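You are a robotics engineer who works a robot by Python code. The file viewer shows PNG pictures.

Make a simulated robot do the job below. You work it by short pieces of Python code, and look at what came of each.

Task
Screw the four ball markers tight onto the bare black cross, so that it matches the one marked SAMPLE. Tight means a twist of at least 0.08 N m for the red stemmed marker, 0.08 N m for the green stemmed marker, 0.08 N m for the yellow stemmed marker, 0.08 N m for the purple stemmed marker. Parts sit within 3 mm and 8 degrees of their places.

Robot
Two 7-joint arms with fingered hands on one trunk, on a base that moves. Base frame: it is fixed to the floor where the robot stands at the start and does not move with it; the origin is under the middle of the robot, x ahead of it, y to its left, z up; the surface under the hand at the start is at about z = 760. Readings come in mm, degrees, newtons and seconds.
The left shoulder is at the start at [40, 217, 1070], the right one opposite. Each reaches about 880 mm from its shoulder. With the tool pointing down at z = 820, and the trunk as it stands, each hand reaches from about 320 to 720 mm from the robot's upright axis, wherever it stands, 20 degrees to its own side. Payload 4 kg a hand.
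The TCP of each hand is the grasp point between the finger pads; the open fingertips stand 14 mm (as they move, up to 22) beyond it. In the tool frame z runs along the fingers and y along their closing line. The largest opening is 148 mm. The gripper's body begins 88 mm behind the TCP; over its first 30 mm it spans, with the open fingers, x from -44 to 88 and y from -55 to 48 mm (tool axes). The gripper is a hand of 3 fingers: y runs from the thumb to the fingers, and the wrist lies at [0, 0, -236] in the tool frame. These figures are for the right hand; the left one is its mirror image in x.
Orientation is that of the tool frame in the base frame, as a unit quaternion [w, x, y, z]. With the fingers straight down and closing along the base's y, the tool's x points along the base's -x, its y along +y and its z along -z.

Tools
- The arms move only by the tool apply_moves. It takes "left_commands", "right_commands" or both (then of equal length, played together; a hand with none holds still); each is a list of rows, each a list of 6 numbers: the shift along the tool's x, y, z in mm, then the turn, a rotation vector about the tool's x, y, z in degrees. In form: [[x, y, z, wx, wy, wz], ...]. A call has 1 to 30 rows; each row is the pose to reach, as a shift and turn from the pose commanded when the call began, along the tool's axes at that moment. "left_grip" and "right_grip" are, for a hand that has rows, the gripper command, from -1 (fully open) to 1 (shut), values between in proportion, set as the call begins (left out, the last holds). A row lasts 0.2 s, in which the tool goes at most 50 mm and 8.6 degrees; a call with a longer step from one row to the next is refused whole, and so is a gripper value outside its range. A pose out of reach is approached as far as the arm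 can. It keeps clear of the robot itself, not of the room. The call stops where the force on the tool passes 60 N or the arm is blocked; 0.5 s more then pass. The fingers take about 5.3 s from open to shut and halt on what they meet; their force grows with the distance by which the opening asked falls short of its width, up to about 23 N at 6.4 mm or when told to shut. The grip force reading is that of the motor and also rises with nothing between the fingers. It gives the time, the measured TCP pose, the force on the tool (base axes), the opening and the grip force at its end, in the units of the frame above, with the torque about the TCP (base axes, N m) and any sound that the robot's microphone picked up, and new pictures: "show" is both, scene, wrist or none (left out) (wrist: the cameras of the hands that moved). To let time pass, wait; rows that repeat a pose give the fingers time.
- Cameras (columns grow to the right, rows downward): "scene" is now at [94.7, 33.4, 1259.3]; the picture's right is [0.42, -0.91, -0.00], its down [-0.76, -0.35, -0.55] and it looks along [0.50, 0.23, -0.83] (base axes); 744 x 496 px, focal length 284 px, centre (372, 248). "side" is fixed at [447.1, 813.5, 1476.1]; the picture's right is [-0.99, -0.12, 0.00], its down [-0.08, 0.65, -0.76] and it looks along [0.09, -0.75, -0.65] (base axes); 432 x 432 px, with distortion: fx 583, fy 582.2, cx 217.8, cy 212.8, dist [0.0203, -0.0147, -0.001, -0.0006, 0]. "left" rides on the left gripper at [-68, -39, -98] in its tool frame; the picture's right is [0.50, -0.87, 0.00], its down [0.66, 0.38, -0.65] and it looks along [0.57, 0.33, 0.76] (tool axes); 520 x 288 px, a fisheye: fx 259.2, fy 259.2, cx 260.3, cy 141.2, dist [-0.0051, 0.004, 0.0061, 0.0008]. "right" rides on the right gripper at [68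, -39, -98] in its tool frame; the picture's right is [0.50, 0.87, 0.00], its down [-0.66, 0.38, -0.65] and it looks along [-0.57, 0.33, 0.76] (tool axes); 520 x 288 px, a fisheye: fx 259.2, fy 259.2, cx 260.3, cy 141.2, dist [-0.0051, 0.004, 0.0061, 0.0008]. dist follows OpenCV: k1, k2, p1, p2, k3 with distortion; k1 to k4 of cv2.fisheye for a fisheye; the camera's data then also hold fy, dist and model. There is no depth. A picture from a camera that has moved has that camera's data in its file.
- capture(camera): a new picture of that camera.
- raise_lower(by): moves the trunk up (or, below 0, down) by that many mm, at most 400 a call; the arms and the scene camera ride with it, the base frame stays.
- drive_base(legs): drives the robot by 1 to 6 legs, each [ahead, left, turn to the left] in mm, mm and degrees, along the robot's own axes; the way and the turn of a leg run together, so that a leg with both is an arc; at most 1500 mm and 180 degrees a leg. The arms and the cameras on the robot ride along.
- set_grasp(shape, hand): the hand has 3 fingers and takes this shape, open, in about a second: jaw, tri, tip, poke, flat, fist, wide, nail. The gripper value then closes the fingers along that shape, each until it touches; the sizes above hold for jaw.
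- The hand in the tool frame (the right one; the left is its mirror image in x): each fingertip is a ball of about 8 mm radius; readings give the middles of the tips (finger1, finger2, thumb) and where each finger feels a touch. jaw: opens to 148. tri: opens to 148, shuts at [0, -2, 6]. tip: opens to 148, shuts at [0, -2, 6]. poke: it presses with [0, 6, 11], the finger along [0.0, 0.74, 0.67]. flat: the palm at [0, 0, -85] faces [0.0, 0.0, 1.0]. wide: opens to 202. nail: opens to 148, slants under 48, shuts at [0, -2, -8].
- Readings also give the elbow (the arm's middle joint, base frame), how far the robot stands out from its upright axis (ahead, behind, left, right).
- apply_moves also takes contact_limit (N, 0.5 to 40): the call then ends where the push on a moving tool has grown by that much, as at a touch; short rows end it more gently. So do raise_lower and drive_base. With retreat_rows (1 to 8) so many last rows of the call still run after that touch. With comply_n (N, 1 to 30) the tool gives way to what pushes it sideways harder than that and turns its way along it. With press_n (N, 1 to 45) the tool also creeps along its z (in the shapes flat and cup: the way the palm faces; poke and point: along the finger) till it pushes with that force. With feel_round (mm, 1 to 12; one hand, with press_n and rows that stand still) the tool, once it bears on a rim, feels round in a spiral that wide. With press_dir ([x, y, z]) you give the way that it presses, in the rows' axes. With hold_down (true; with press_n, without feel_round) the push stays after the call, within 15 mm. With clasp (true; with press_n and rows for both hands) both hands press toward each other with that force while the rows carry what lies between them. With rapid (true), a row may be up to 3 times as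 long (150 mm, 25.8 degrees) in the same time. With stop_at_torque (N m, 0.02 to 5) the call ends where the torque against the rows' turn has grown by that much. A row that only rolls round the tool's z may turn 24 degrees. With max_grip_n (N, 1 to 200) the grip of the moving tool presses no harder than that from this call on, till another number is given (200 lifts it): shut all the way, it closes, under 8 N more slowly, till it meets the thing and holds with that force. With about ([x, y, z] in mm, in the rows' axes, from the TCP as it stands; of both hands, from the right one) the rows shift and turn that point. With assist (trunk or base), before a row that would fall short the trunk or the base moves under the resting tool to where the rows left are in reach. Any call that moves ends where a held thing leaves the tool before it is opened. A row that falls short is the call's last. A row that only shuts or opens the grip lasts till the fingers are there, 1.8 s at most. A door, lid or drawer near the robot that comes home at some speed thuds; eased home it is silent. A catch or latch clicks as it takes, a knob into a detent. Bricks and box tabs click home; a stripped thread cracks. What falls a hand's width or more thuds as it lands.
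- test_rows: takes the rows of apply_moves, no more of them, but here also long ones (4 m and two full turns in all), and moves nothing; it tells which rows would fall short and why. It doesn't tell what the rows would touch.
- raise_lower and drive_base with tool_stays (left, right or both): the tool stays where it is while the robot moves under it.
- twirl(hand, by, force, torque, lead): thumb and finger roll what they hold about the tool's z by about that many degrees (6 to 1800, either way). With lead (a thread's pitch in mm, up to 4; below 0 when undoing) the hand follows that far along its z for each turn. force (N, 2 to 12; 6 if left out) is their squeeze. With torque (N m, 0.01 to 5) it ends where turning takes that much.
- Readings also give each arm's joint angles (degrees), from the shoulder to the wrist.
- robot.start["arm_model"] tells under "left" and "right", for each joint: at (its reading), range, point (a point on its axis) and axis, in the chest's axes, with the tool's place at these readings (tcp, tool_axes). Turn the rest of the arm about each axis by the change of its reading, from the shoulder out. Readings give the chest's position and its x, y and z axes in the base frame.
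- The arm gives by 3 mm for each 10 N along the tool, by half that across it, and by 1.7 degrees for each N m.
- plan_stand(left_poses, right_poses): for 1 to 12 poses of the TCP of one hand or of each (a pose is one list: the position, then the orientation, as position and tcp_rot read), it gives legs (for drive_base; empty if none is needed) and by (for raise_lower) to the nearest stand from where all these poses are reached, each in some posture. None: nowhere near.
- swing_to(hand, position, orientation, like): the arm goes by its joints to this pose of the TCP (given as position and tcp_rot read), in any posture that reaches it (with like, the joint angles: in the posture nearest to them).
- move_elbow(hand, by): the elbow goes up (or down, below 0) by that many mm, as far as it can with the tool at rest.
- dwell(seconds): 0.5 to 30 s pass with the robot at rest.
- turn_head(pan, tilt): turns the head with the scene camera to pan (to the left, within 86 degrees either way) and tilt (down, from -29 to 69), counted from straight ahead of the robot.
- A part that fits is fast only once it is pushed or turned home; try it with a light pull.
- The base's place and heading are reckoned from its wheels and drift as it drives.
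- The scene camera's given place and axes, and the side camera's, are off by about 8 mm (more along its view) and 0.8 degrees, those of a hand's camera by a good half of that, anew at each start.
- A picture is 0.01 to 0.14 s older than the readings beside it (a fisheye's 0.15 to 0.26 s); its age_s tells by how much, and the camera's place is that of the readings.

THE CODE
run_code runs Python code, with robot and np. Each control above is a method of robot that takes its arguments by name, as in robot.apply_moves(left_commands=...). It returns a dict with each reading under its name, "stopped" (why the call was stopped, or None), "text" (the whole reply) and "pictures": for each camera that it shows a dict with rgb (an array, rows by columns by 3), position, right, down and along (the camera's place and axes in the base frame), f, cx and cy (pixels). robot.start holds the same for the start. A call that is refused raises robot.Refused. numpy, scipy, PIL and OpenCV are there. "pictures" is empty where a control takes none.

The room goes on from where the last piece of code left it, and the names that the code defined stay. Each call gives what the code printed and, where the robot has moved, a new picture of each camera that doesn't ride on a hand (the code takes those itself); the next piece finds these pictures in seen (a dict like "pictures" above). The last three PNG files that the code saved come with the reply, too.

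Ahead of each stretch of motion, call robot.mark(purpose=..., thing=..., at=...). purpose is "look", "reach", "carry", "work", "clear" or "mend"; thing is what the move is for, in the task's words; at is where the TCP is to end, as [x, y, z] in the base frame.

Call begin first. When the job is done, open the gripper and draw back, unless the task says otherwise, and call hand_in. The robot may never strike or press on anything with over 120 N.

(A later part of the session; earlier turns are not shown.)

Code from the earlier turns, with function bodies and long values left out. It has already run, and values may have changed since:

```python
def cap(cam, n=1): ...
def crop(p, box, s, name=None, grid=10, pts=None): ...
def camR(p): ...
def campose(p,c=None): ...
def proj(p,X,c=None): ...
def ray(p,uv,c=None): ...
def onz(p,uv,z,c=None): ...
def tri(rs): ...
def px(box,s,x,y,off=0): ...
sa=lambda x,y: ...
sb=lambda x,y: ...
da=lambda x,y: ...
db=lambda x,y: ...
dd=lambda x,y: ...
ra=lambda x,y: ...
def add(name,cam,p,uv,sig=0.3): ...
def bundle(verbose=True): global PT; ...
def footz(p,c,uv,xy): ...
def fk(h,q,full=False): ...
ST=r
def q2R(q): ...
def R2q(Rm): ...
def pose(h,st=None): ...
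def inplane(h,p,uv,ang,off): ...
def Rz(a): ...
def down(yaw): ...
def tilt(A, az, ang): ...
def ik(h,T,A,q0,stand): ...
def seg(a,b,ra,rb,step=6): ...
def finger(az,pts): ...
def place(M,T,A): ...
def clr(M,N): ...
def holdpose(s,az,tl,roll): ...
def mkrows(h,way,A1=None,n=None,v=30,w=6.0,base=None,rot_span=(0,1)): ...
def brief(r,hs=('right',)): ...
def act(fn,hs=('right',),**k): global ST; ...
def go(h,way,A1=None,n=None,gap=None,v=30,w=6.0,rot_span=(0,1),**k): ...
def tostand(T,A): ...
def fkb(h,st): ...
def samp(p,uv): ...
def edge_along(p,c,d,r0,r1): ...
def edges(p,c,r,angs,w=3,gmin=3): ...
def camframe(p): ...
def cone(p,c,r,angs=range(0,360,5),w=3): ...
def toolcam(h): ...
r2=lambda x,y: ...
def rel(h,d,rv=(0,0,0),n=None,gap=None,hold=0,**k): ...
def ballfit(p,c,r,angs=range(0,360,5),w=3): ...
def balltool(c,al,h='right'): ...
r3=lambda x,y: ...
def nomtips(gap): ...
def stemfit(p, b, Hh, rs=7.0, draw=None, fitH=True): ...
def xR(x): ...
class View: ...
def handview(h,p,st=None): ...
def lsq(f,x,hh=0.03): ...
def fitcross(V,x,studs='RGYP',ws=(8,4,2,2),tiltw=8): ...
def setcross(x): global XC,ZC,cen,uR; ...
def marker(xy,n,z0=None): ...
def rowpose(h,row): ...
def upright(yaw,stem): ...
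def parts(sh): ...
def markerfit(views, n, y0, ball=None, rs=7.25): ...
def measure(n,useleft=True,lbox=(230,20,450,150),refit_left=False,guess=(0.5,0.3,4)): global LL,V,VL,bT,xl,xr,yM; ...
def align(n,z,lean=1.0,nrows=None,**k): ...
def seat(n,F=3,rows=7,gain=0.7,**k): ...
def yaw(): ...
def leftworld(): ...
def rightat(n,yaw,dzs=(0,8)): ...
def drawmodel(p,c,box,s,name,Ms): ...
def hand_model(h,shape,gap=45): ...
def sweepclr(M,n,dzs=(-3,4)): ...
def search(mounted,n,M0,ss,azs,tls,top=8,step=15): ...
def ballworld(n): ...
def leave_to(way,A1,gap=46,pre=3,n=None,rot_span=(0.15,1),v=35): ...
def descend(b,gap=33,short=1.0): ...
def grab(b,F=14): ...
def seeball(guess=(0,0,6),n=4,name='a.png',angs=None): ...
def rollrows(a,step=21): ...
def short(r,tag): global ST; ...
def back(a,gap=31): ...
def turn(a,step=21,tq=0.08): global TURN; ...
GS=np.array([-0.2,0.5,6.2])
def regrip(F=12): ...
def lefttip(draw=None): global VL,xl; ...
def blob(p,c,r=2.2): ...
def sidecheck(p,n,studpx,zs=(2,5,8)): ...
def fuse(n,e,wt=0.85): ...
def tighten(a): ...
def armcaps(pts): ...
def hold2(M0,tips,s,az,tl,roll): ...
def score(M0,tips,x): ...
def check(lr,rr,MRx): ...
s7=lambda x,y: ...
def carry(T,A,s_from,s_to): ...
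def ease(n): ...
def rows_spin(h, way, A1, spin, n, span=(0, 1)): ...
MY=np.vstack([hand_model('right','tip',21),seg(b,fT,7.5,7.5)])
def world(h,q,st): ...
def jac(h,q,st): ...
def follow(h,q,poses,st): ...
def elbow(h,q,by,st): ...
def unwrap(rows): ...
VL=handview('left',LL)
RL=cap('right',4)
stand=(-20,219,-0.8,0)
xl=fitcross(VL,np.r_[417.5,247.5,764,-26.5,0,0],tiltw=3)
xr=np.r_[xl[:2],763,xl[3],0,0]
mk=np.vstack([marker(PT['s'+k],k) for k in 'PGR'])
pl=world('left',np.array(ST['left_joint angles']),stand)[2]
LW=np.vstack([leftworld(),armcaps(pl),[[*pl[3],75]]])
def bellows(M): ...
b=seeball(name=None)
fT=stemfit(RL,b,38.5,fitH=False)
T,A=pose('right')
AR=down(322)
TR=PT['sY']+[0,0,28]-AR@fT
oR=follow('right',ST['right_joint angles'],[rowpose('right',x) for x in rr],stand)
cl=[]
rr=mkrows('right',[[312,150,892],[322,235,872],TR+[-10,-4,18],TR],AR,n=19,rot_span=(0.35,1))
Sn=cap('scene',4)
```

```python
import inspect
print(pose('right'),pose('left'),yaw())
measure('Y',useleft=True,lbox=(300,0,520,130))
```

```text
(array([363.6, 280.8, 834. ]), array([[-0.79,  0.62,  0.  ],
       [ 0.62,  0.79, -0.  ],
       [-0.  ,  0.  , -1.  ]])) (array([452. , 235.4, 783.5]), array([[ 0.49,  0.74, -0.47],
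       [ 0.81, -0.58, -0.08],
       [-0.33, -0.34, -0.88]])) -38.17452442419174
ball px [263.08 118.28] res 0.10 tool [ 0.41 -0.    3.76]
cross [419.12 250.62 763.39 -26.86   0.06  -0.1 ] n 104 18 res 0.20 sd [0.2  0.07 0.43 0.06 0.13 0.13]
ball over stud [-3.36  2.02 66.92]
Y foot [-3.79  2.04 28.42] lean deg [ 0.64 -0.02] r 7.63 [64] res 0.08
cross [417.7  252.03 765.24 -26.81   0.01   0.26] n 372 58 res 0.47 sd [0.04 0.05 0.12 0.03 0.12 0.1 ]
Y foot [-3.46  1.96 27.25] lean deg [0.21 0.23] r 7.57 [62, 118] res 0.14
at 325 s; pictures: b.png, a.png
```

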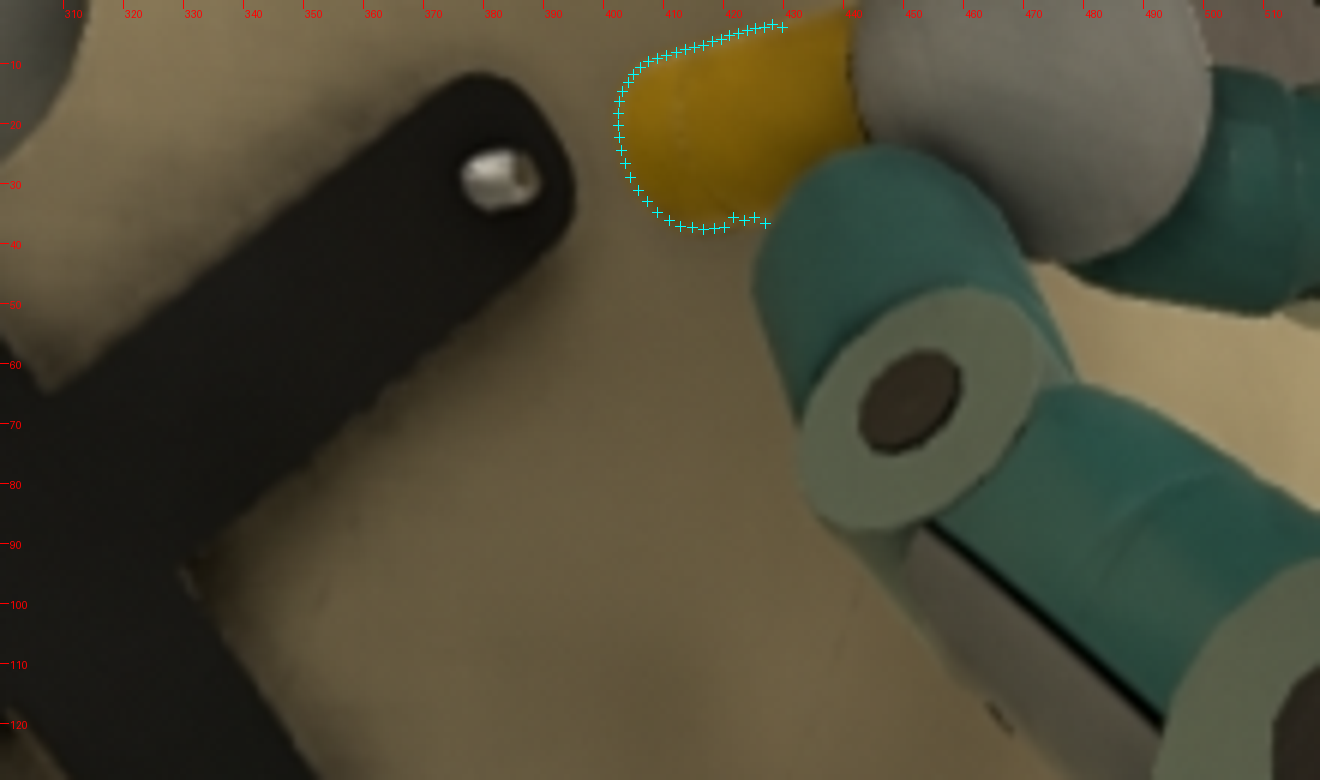

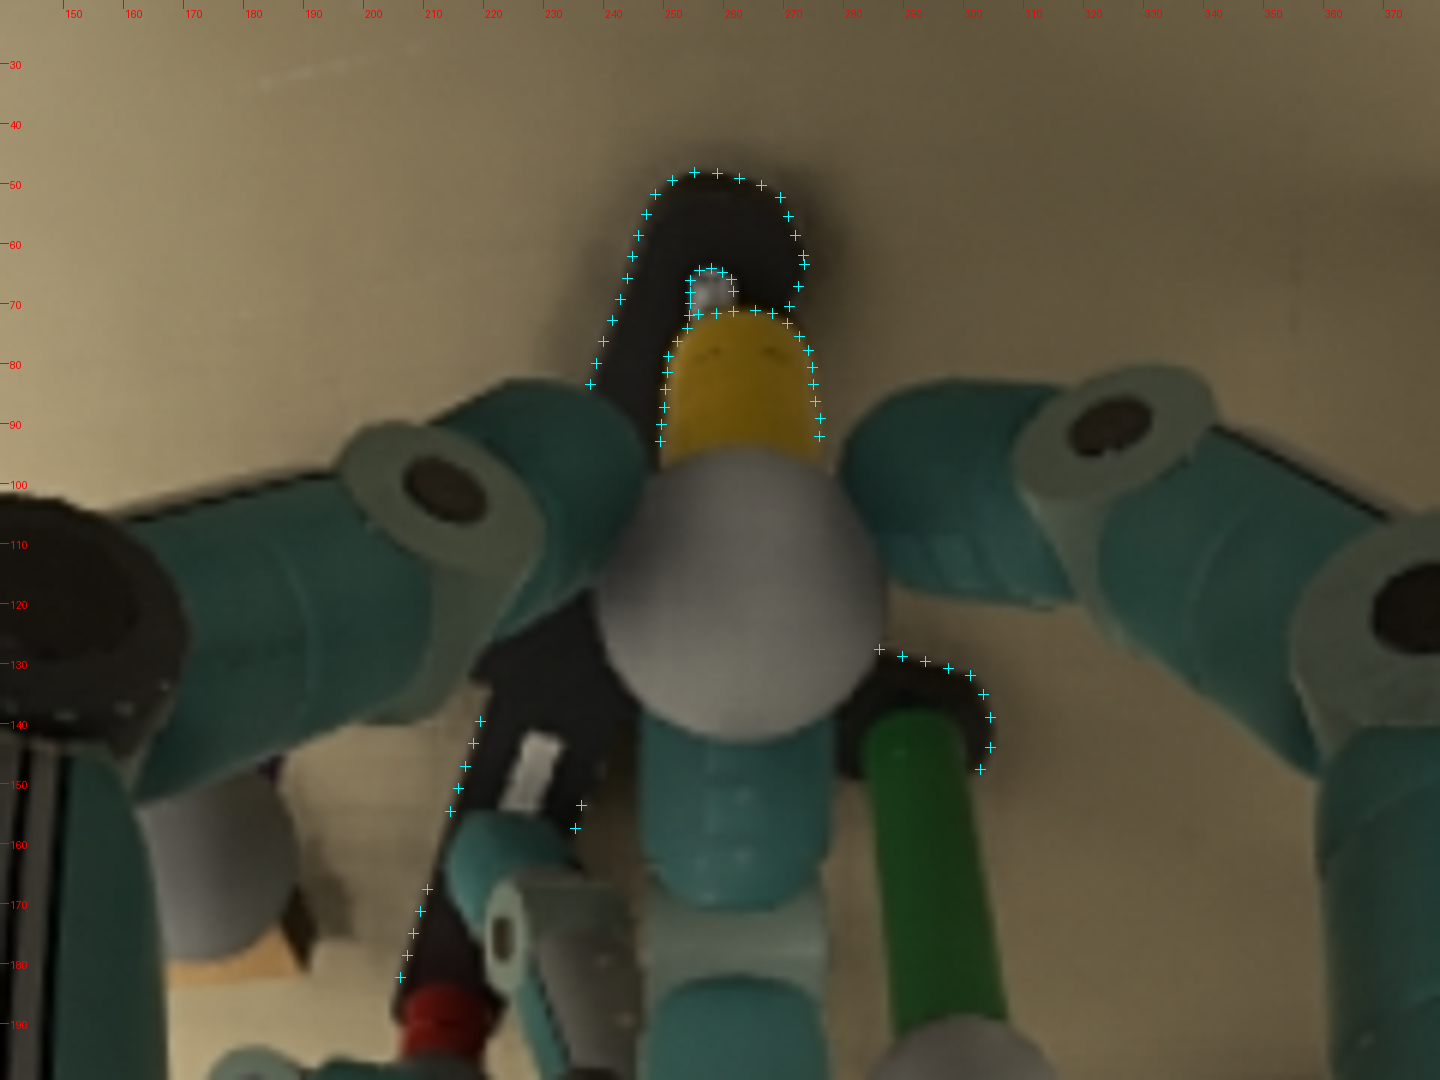

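```python
robot.mark(purpose='carry',thing='yellow stemmed marker',at=[366,278,816])
align('Y',10.5,0,nrows=3)
measure('Y',useleft=True,lbox=(300,0,520,130))
```

```text
move [-3.76 -1.23 16.76] [0. 0. 0.]
t 326.0 stopped None
  right [365.8 278.3 815.3] z [  0.11  -0.04 -57.3 ] F [-0.2, 0.5, 0.1] M [-0.03, 0.03, 0.0] gap 20.4 gf 9.8 
   tips [[16.0, 9.6, 6.4], [-13.7, 8.1, 6.2], [0.3, -17.5, 5.7]] q [104.4, 1.6, -109.1, 106.2, -104.1, 81.0, -155.4]
  extra {'left_still pressing with': 8, 'left_touch': [None, None, [5.1, 1.2, 14.5]], 'right_touch': [[12.3, 6.2, 4.1], [-9.2, 4.7, 3.8], [1.1, -13.4, 4.5]], "right joints allow a turn about the tool's z of": [360.0, -10.0]}
ball px [263.07 118.26] res 0.11 tool [ 0.44 -0.03  3.72]
cross [419.47 251.44 762.99 -26.91  -0.07  -0.08] n 108 0 res 0.20 sd [0.19 0.07 0.28 0.06 0.12 0.12]
ball over stud [-0.23 -0.3  48.7 ]
Y foot [-0.72 -0.18 10.21] lean deg [ 0.7  -0.16] r 7.64 [54] res 0.09
cross [417.4  253.58 761.26 -26.88   0.22  -0.  ] n 272 0 res 0.30 sd [0.04 0.08 0.23 0.04 0.13 0.12]
Y foot [-0.97 -0.57 10.34] lean deg [0.97 0.33] r 7.78 [53, 53] res 0.27
at 326 s; pictures: scene, side, b.png, a.png
```

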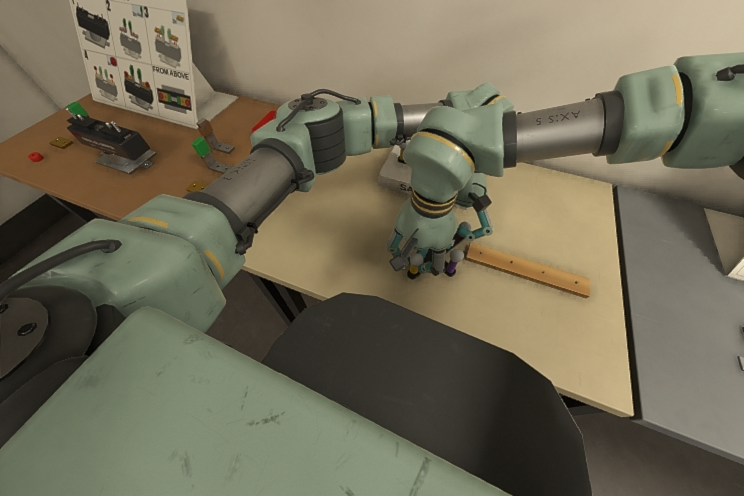

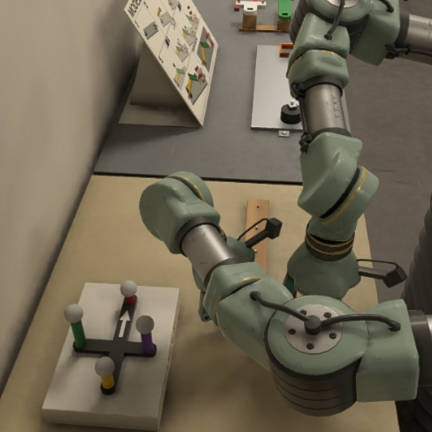

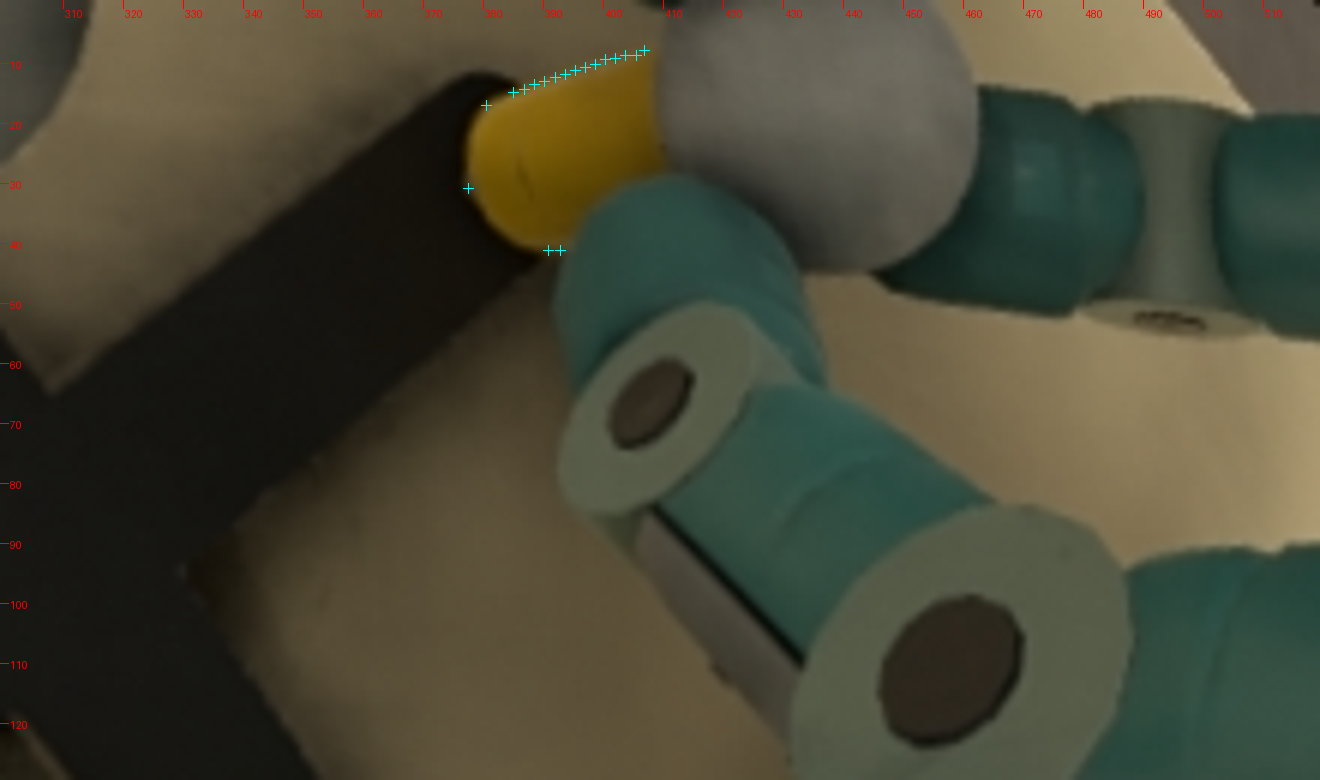

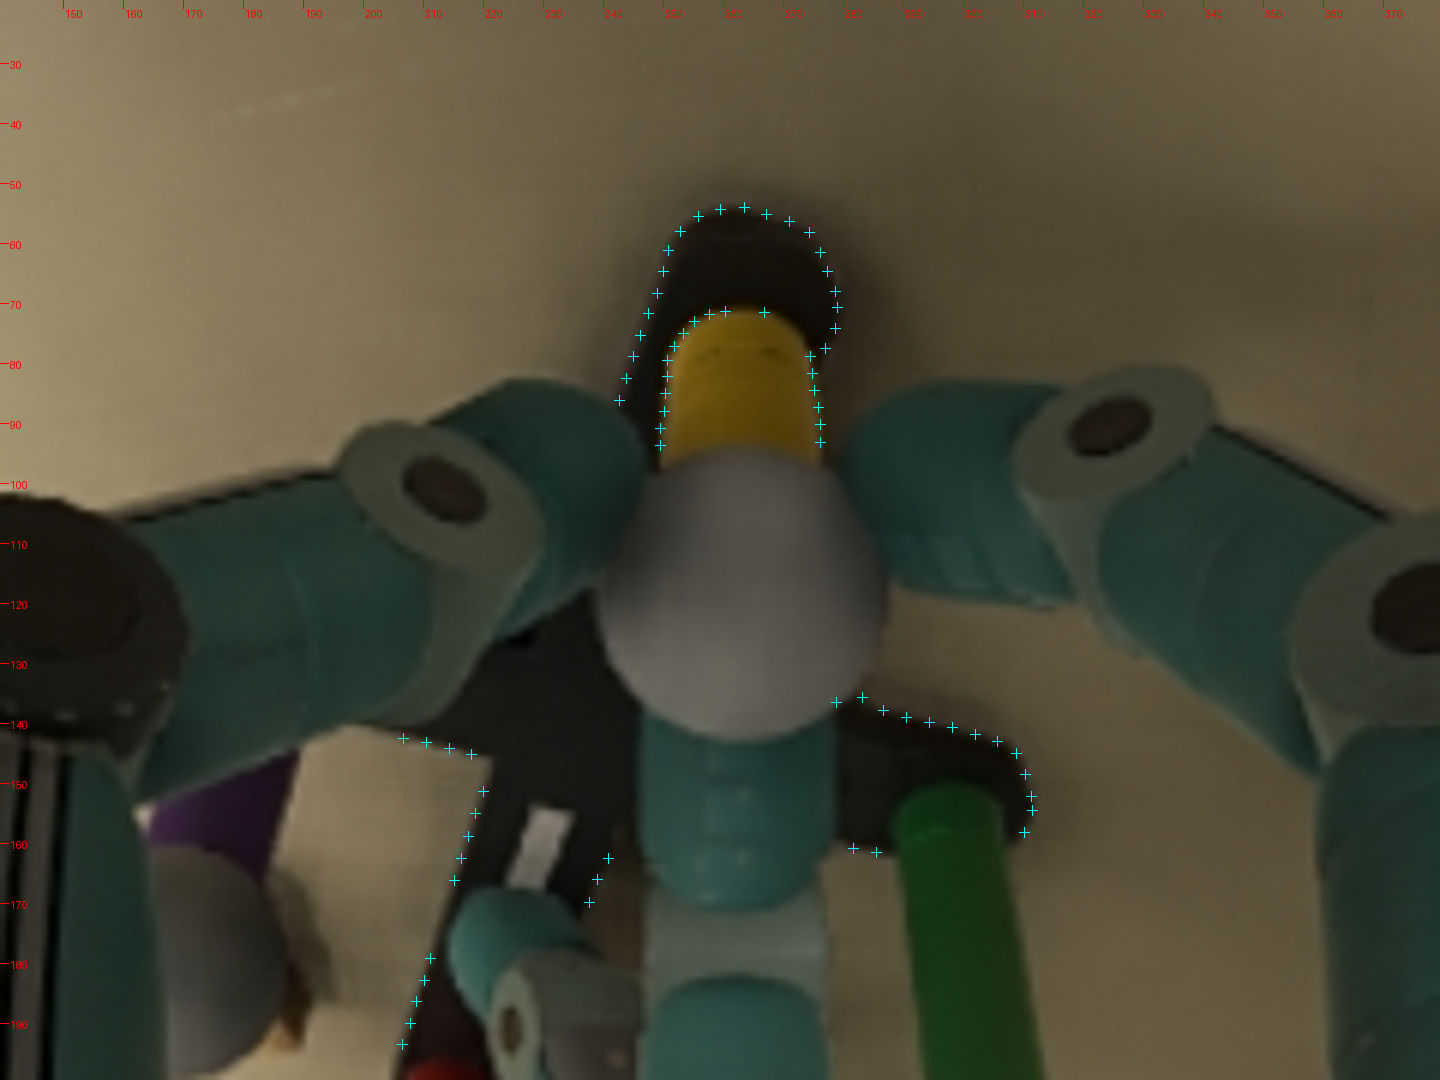

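```python
print(pose('left')[0],ST['left_wrist_force'])
yM[:2]=[-0.6,-0.3]
robot.mark(purpose='work',thing='yellow stemmed marker',at=[366,278,809])
seat('Y',rows=9)
measure('Y',useleft=True,lbox=(300,0,520,130))
```

```text
[452.1 235.4 783.4] [-0.3, -1.0, 8.1]
t 328.1 stopped None
  right [366.1 276.1 809.7] z [  0.15   0.07 -57.3 ] F [-0.5, -0.4, 3.3] M [0.01, -0.01, 0.03] gap 21.5 gf 13.8 
   tips [[16.4, 9.0, 5.2], [-12.4, 6.7, 5.6], [0.0, -18.0, 5.2]] q [103.8, 1.5, -109.5, 106.2, -104.7, 80.6, -154.9]
  extra {'left_mean force': [0.79, -1.12, 7.51], 'left_still pressing with': 8, 'left_touch': [None, None, [4.6, 0.4, 15.3]], 'right_mean force': [-0.74, 0.37, 1.42], 'right_touch': [[12.0, 6.4, 4.4], [-9.1, 4.9, 4.2], [0.6, -13.4, 5.0]], "right joints allow a turn about the tool's z of": [360.0, -10.0]}
ball px [263.26 119.16] res 0.11 tool [0.4  0.1  3.09]
cross [420.   249.24 763.06 -26.82  -0.09  -0.13] n 111 0 res 0.20 sd [0.17 0.07 0.24 0.06 0.11 0.13]
ball over stud [-0.35 -0.18 43.71]
Y foot [-0.32 -0.23  5.22] lean deg [-0.06  0.12] r 7.71 [39] res 0.08
cross [417.74 254.47 759.5  -26.39  -0.26  -0.03] n 263 0 res 0.29 sd [0.04 0.08 0.27 0.04 0.15 0.13]
Y foot [-2.96 -1.09  5.35] lean deg [3.78 1.  ] r 7.56 [41, 27] res 0.24
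at 328 s; pictures: scene, side, b.png, a.png
```

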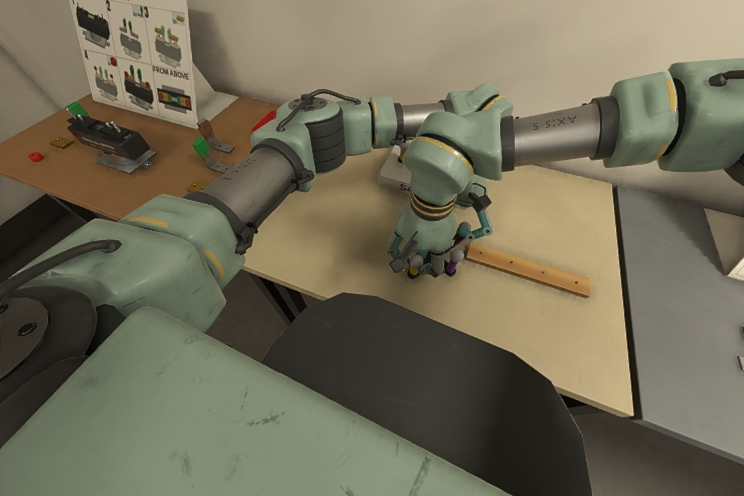

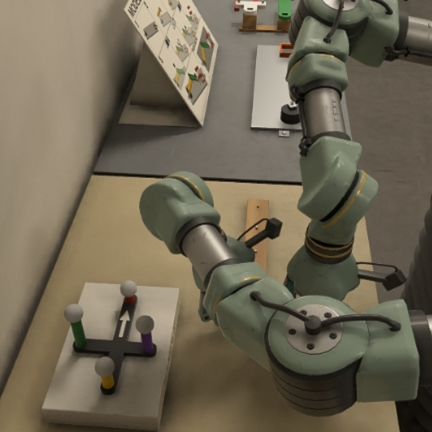

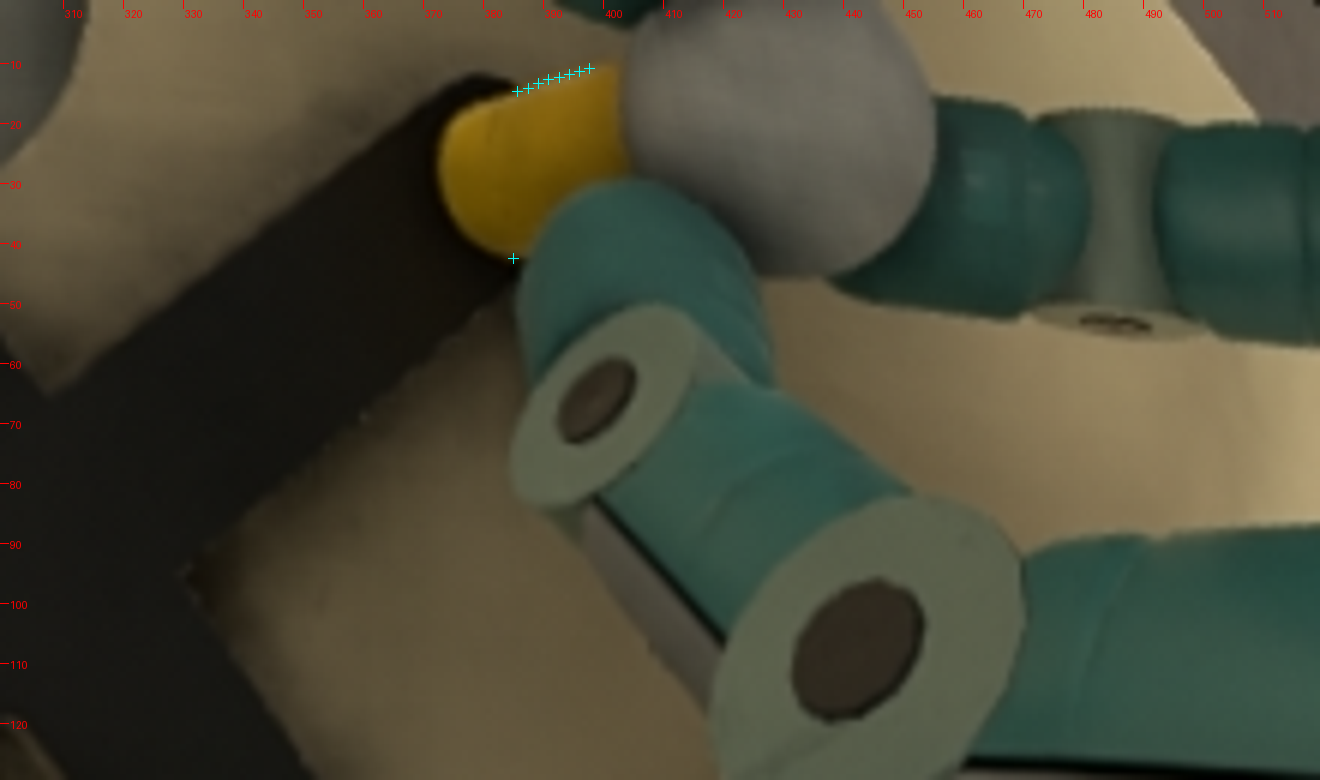

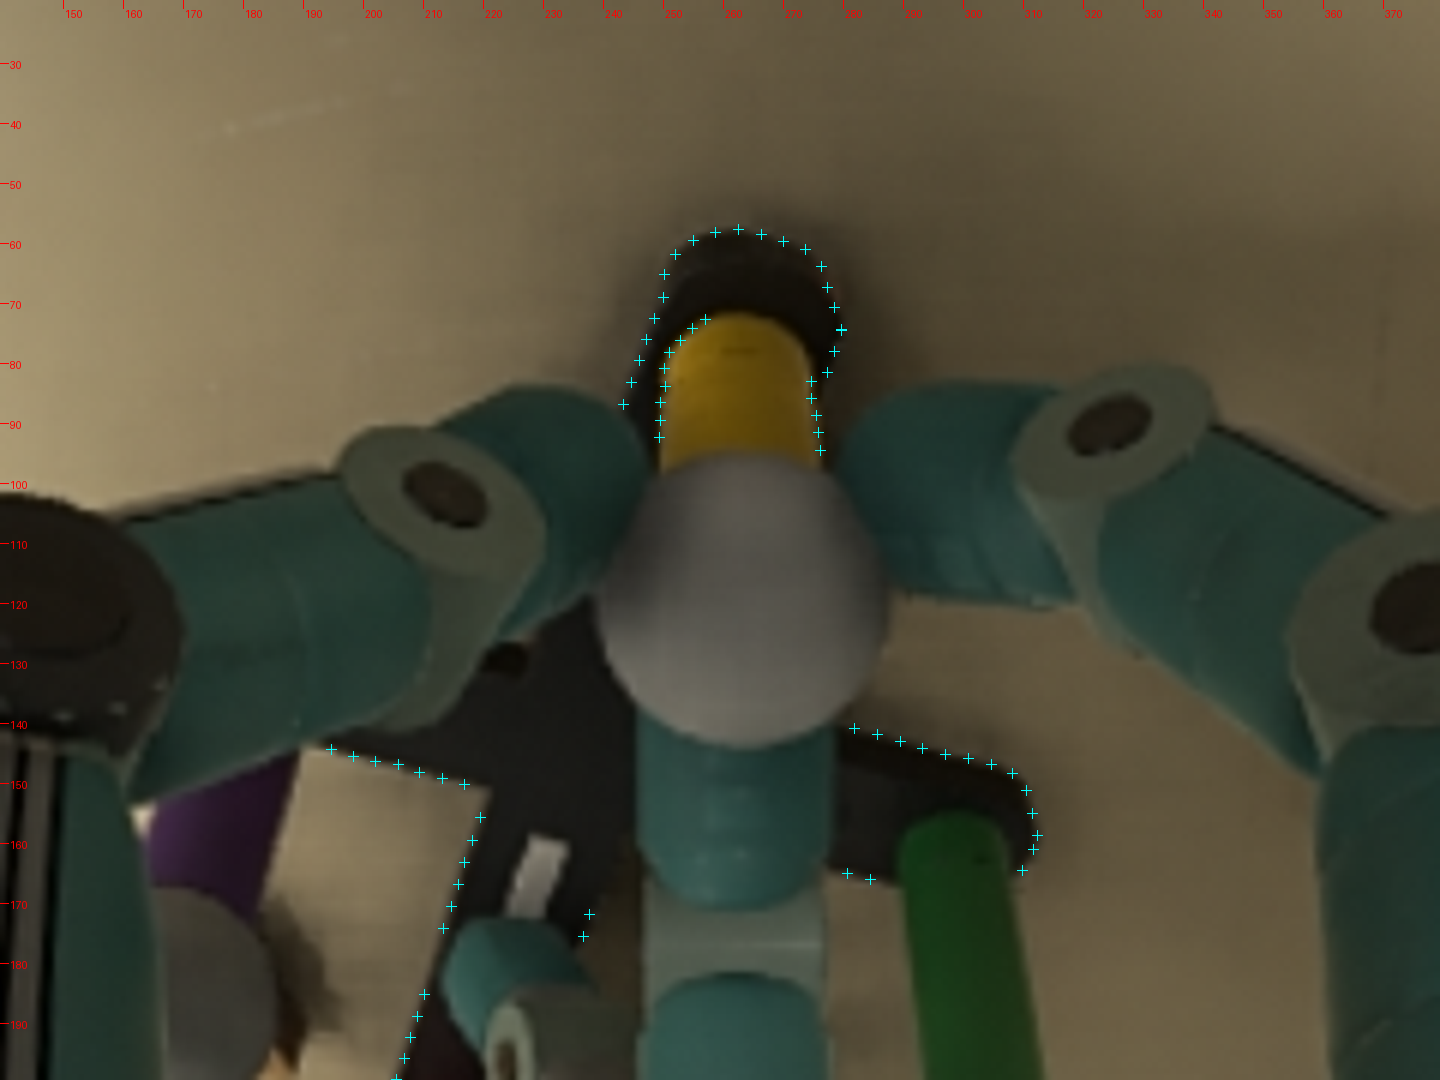

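```python
TURN=0
print(robot.test_rows(right_commands=rollrows(145,13))['text'].split('\n')[0])
r=turn(145,13)
measure('Y',useleft=False,lbox=(300,0,520,130))
```

```text
every row is in reach
turn t 331.4 yaw 177 [364.8, 277.5, 810.1] F [-4.5, 2.3, 2.7] M [0.03, -0.01, 0.04] gap 21.6 gf 14.0 LF [2.7, 0.2, 8.7] q7 -15.7 elb z 1091.1  []
   total 145
ball px [261.62 119.32] res 0.11 tool [ 0.33 -0.82  2.4 ]
cross [418.06 249.9  764.65 -28.26   0.04  -0.04] n 175 0 res 0.22 sd [0.05 0.11 0.23 0.07 0.13 0.13]
ball over stud [ 0.1   0.01 43.08]
Y foot [0.08 0.2  4.59] lean deg [-0.01 -0.26] r 7.55 [49] res 0.08
at 331 s; pictures: scene, side, b.png, a.png
```

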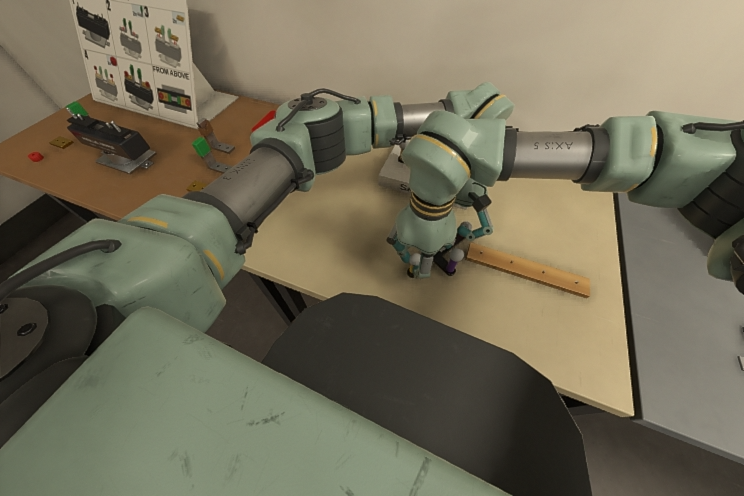

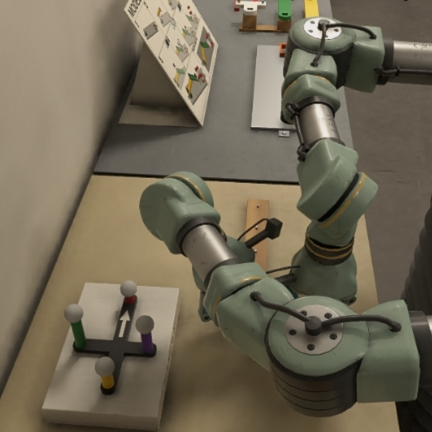

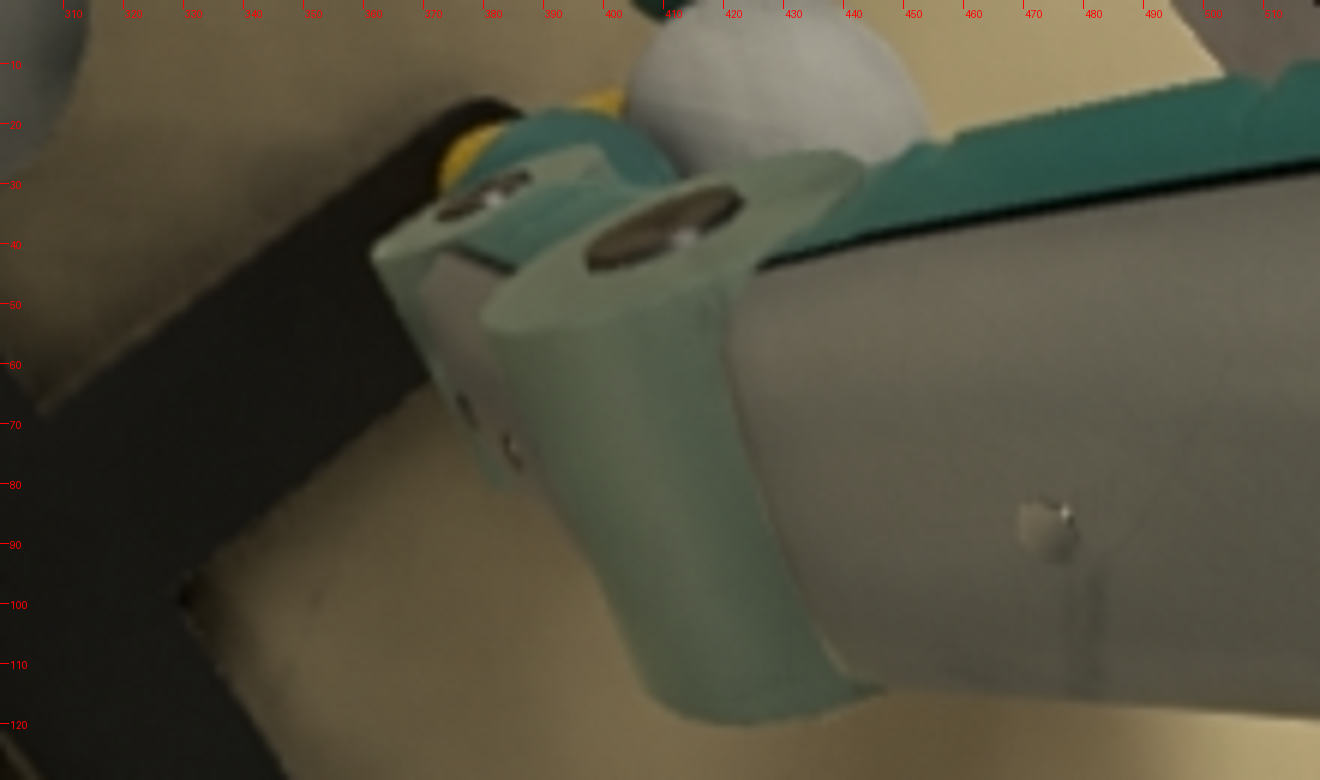

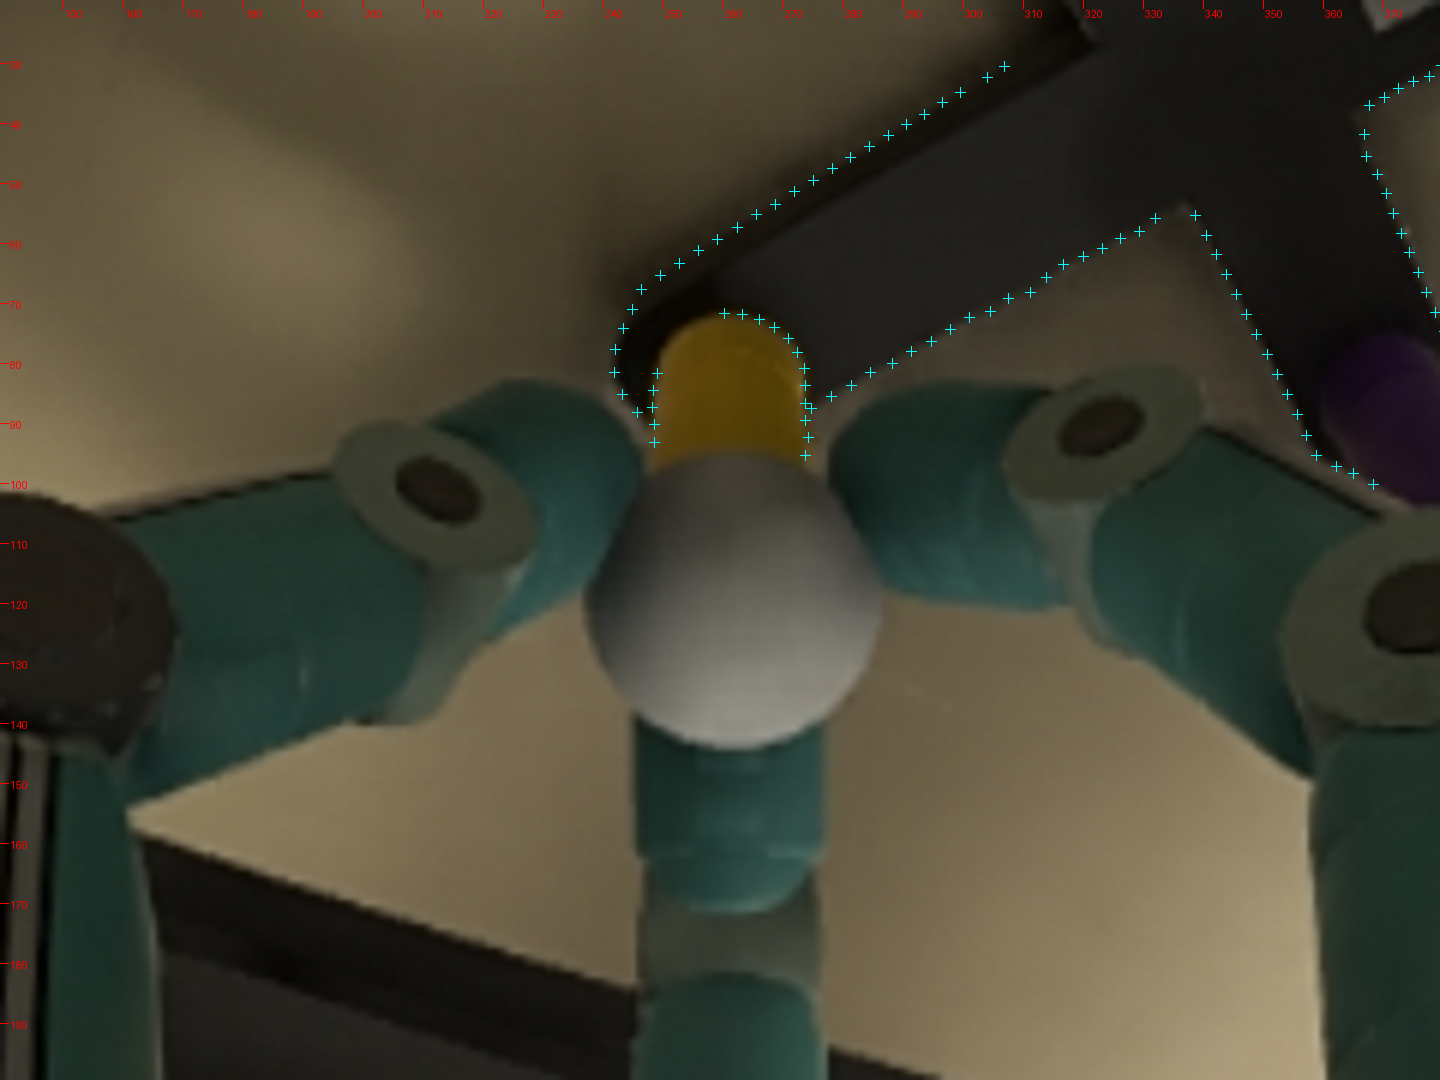

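```python
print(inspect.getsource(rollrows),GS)
back(145,33)
measure('Y',useleft=False,lbox=(300,0,520,130))
assert abs(yM[0])<1.2 and abs(yM[1])<1.2
regrip(); turn(145)
measure('Y',useleft=False,lbox=(300,0,520,130))
```

```text
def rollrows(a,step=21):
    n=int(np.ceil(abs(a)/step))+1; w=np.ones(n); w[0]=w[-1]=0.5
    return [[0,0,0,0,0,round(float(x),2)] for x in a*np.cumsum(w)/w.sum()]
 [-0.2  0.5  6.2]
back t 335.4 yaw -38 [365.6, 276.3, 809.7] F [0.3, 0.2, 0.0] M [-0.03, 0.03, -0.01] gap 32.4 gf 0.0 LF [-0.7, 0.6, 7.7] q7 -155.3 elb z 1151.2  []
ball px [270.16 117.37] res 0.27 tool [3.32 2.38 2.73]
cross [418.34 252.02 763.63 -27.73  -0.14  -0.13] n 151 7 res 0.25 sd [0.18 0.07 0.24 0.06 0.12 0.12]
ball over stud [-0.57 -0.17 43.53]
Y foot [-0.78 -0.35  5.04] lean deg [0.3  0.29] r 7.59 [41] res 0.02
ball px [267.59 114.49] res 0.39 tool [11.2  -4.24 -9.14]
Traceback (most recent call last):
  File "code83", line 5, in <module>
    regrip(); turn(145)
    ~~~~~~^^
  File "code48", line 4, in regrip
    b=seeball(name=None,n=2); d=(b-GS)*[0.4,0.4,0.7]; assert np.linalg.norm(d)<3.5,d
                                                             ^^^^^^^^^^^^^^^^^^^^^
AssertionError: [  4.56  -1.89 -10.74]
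at 335 s; pictures: scene, side, b.png, a.png
```

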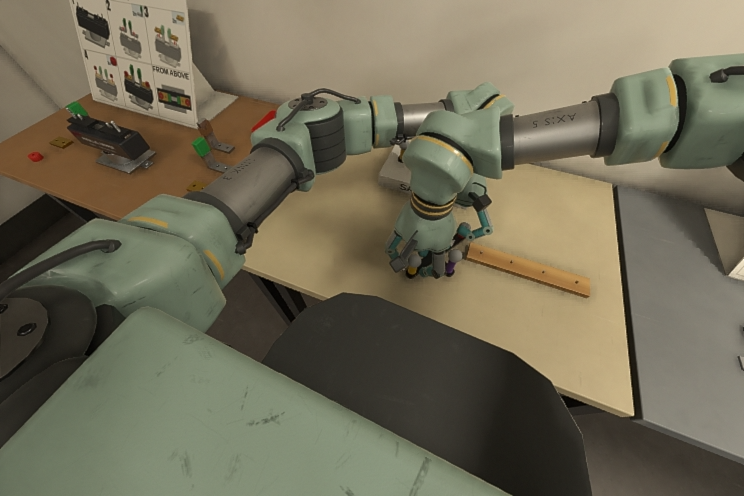

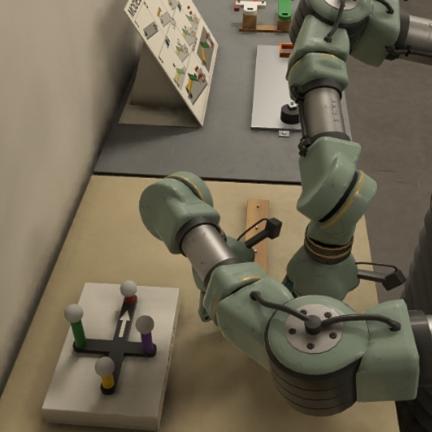

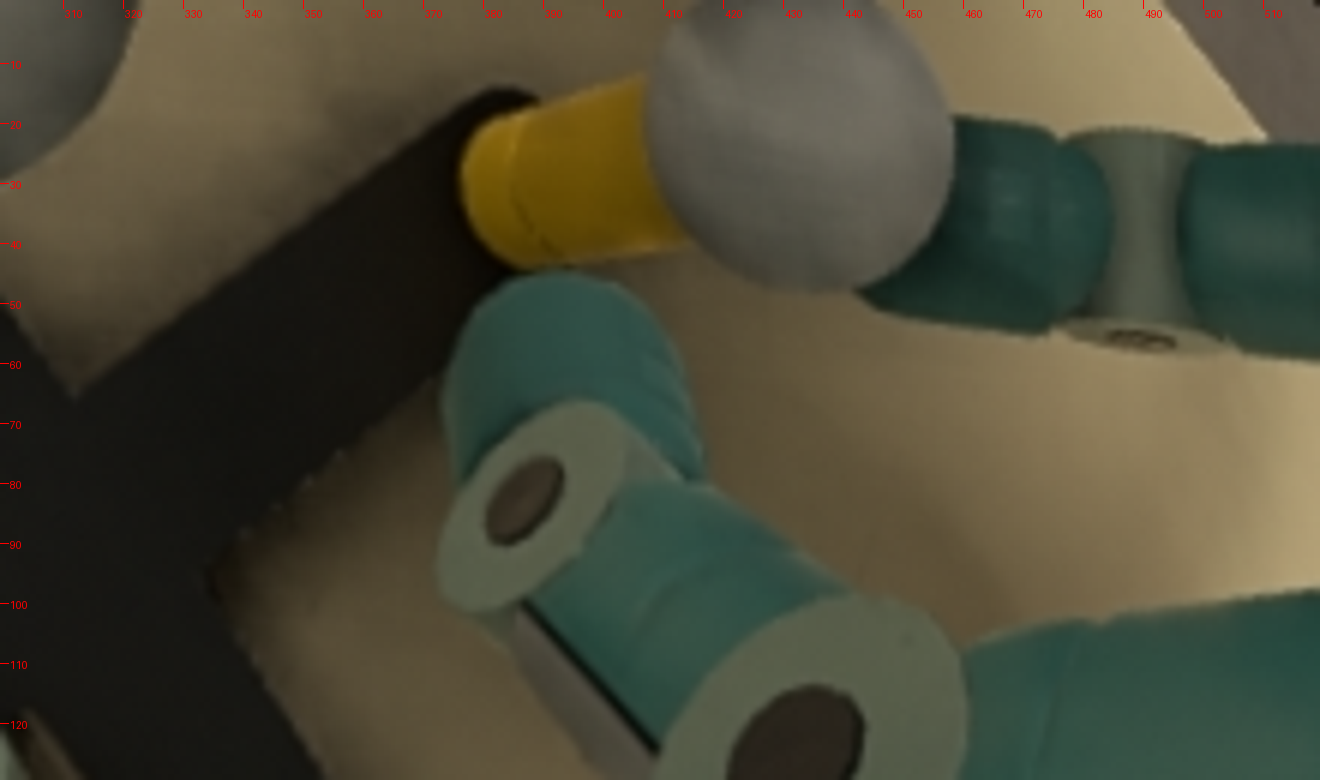

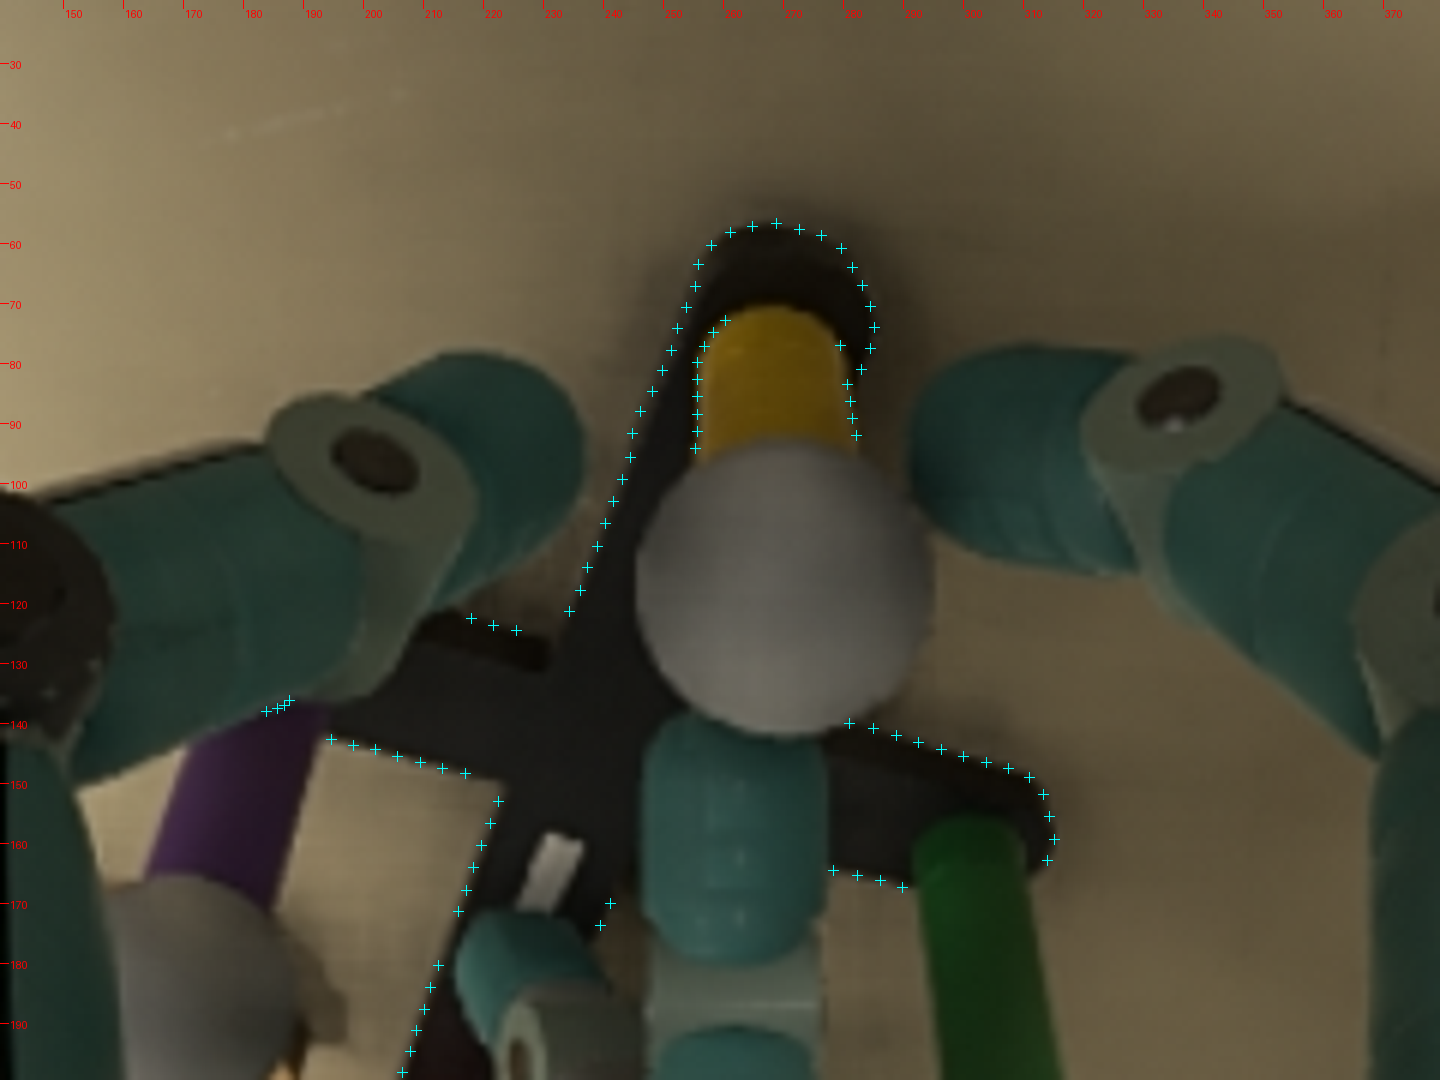

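```python
T,A=pose('right'); COMP=A@np.array([-2.0,-1.5,0]); COMP[2]=0; print(COMP)
def shiftrows(a,step,sh):
    rows=rollrows(a,step)
    r1=[np.r_[sh*r[5]/a,0,0,r[5]].round(2).tolist() for r in rows]
    s=np.sign(a); e=min(8,step); n=int(np.ceil((abs(a)-2*e)/step))
    r2=[np.r_[sh*0.5,0,0,s*(e+(abs(a)-2*e)*i/n)].round(2).tolist() for i in range(n+1)]+[np.r_[sh,0,0,a].round(2).tolist()]
    return r1,r2
MODE=[0]
def play(a,step,shw,pre=0,**k):
    T,A=pose('right'); rr=shiftrows(a,step,A.T@shw)
    for m in range(MODE[0],2):
        rows=[[0]*6]*pre+rr[m]
        t=robot.test_rows(right_commands=rows)['text']; assert t.startswith('every'),t
        try: return robot.apply_moves(right_commands=rows,**k)
        except robot.Refused as e:
            print('refused',e); MODE[0]=m+1
    raise RuntimeError
def turn2(a,step=21.5,tq=0.08):
    global TURN
    y0=yaw(); r=short(play(a,step,COMP*a/145,stop_at_torque=tq),'turn'); TURN+=(y0-yaw()+5)%360-5; print('   total %.0f'%TURN); return r
def back2(a,gap=33):
    r=short(play(-a,23,-COMP*a/145,pre=2,right_grip=1-gap/74),'back'); assert r['stopped'] is None
def findball():
    import io,contextlib
    c=[]
    for g in ((0.5,0.3,4),(2.5,2,3),(-1.5,-1,5),(1.5,1,5)):
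        with contextlib.redirect_stdout(io.StringIO()): b=seeball(g,name=None,n=2)
        if np.linalg.norm(b[:2])<6 and 0<b[2]<10: c.append(b)
    assert len(c)>=2,c
    b=np.median(c,axis=0); print('ball',b,len(c)); return b
def regrip2(F=12,g=0.4):
    b=findball(); d=(b-GS)*[g,g,0.7]; assert np.linalg.norm(d)<3.8,d
    short(robot.apply_moves(right_commands=[np.r_[d,0,0,0].round(2).tolist()]*4,right_grip=1,max_grip_n=F),'grip')
regrip2(g=0.5); turn2(145)
measure('Y',useleft=False,lbox=(300,0,520,130))
```

```text
[ 0.65 -2.41  0.  ]
ball [3.23 2.45 2.93] 3
grip t 337.5 yaw -38 [366.9, 278.4, 811.9] F [0.7, 0.0, 0.7] M [-0.02, 0.0, 0.01] gap 21.0 gf 8.4 LF [-1.7, 1.5, 8.5] q7 -155.3 elb z 1150.2  []
turn t 339.7 yaw 177 [365.7, 276.0, 811.9] F [-1.3, 1.9, -0.5] M [-0.02, 0.04, 0.0] gap 21.0 gf 10.8 LF [1.4, -2.0, 8.2] q7 -15.7 elb z 1093.1  []
   total 289
ball px [263.74 118.76] res 0.12 tool [0.48 0.34 3.5 ]
cross [420.37 250.29 764.07 -27.31  -0.07  -0.02] n 105 0 res 0.31 sd [0.06 0.19 0.47 0.1  0.13 0.13]
ball over stud [ 0.34 -2.4  44.37]
Y foot [-0.07 -2.21  5.89] lean deg [ 0.57 -0.27] r 7.48 [50] res 0.07
at 340 s; pictures: scene, side, b.png, a.png
```

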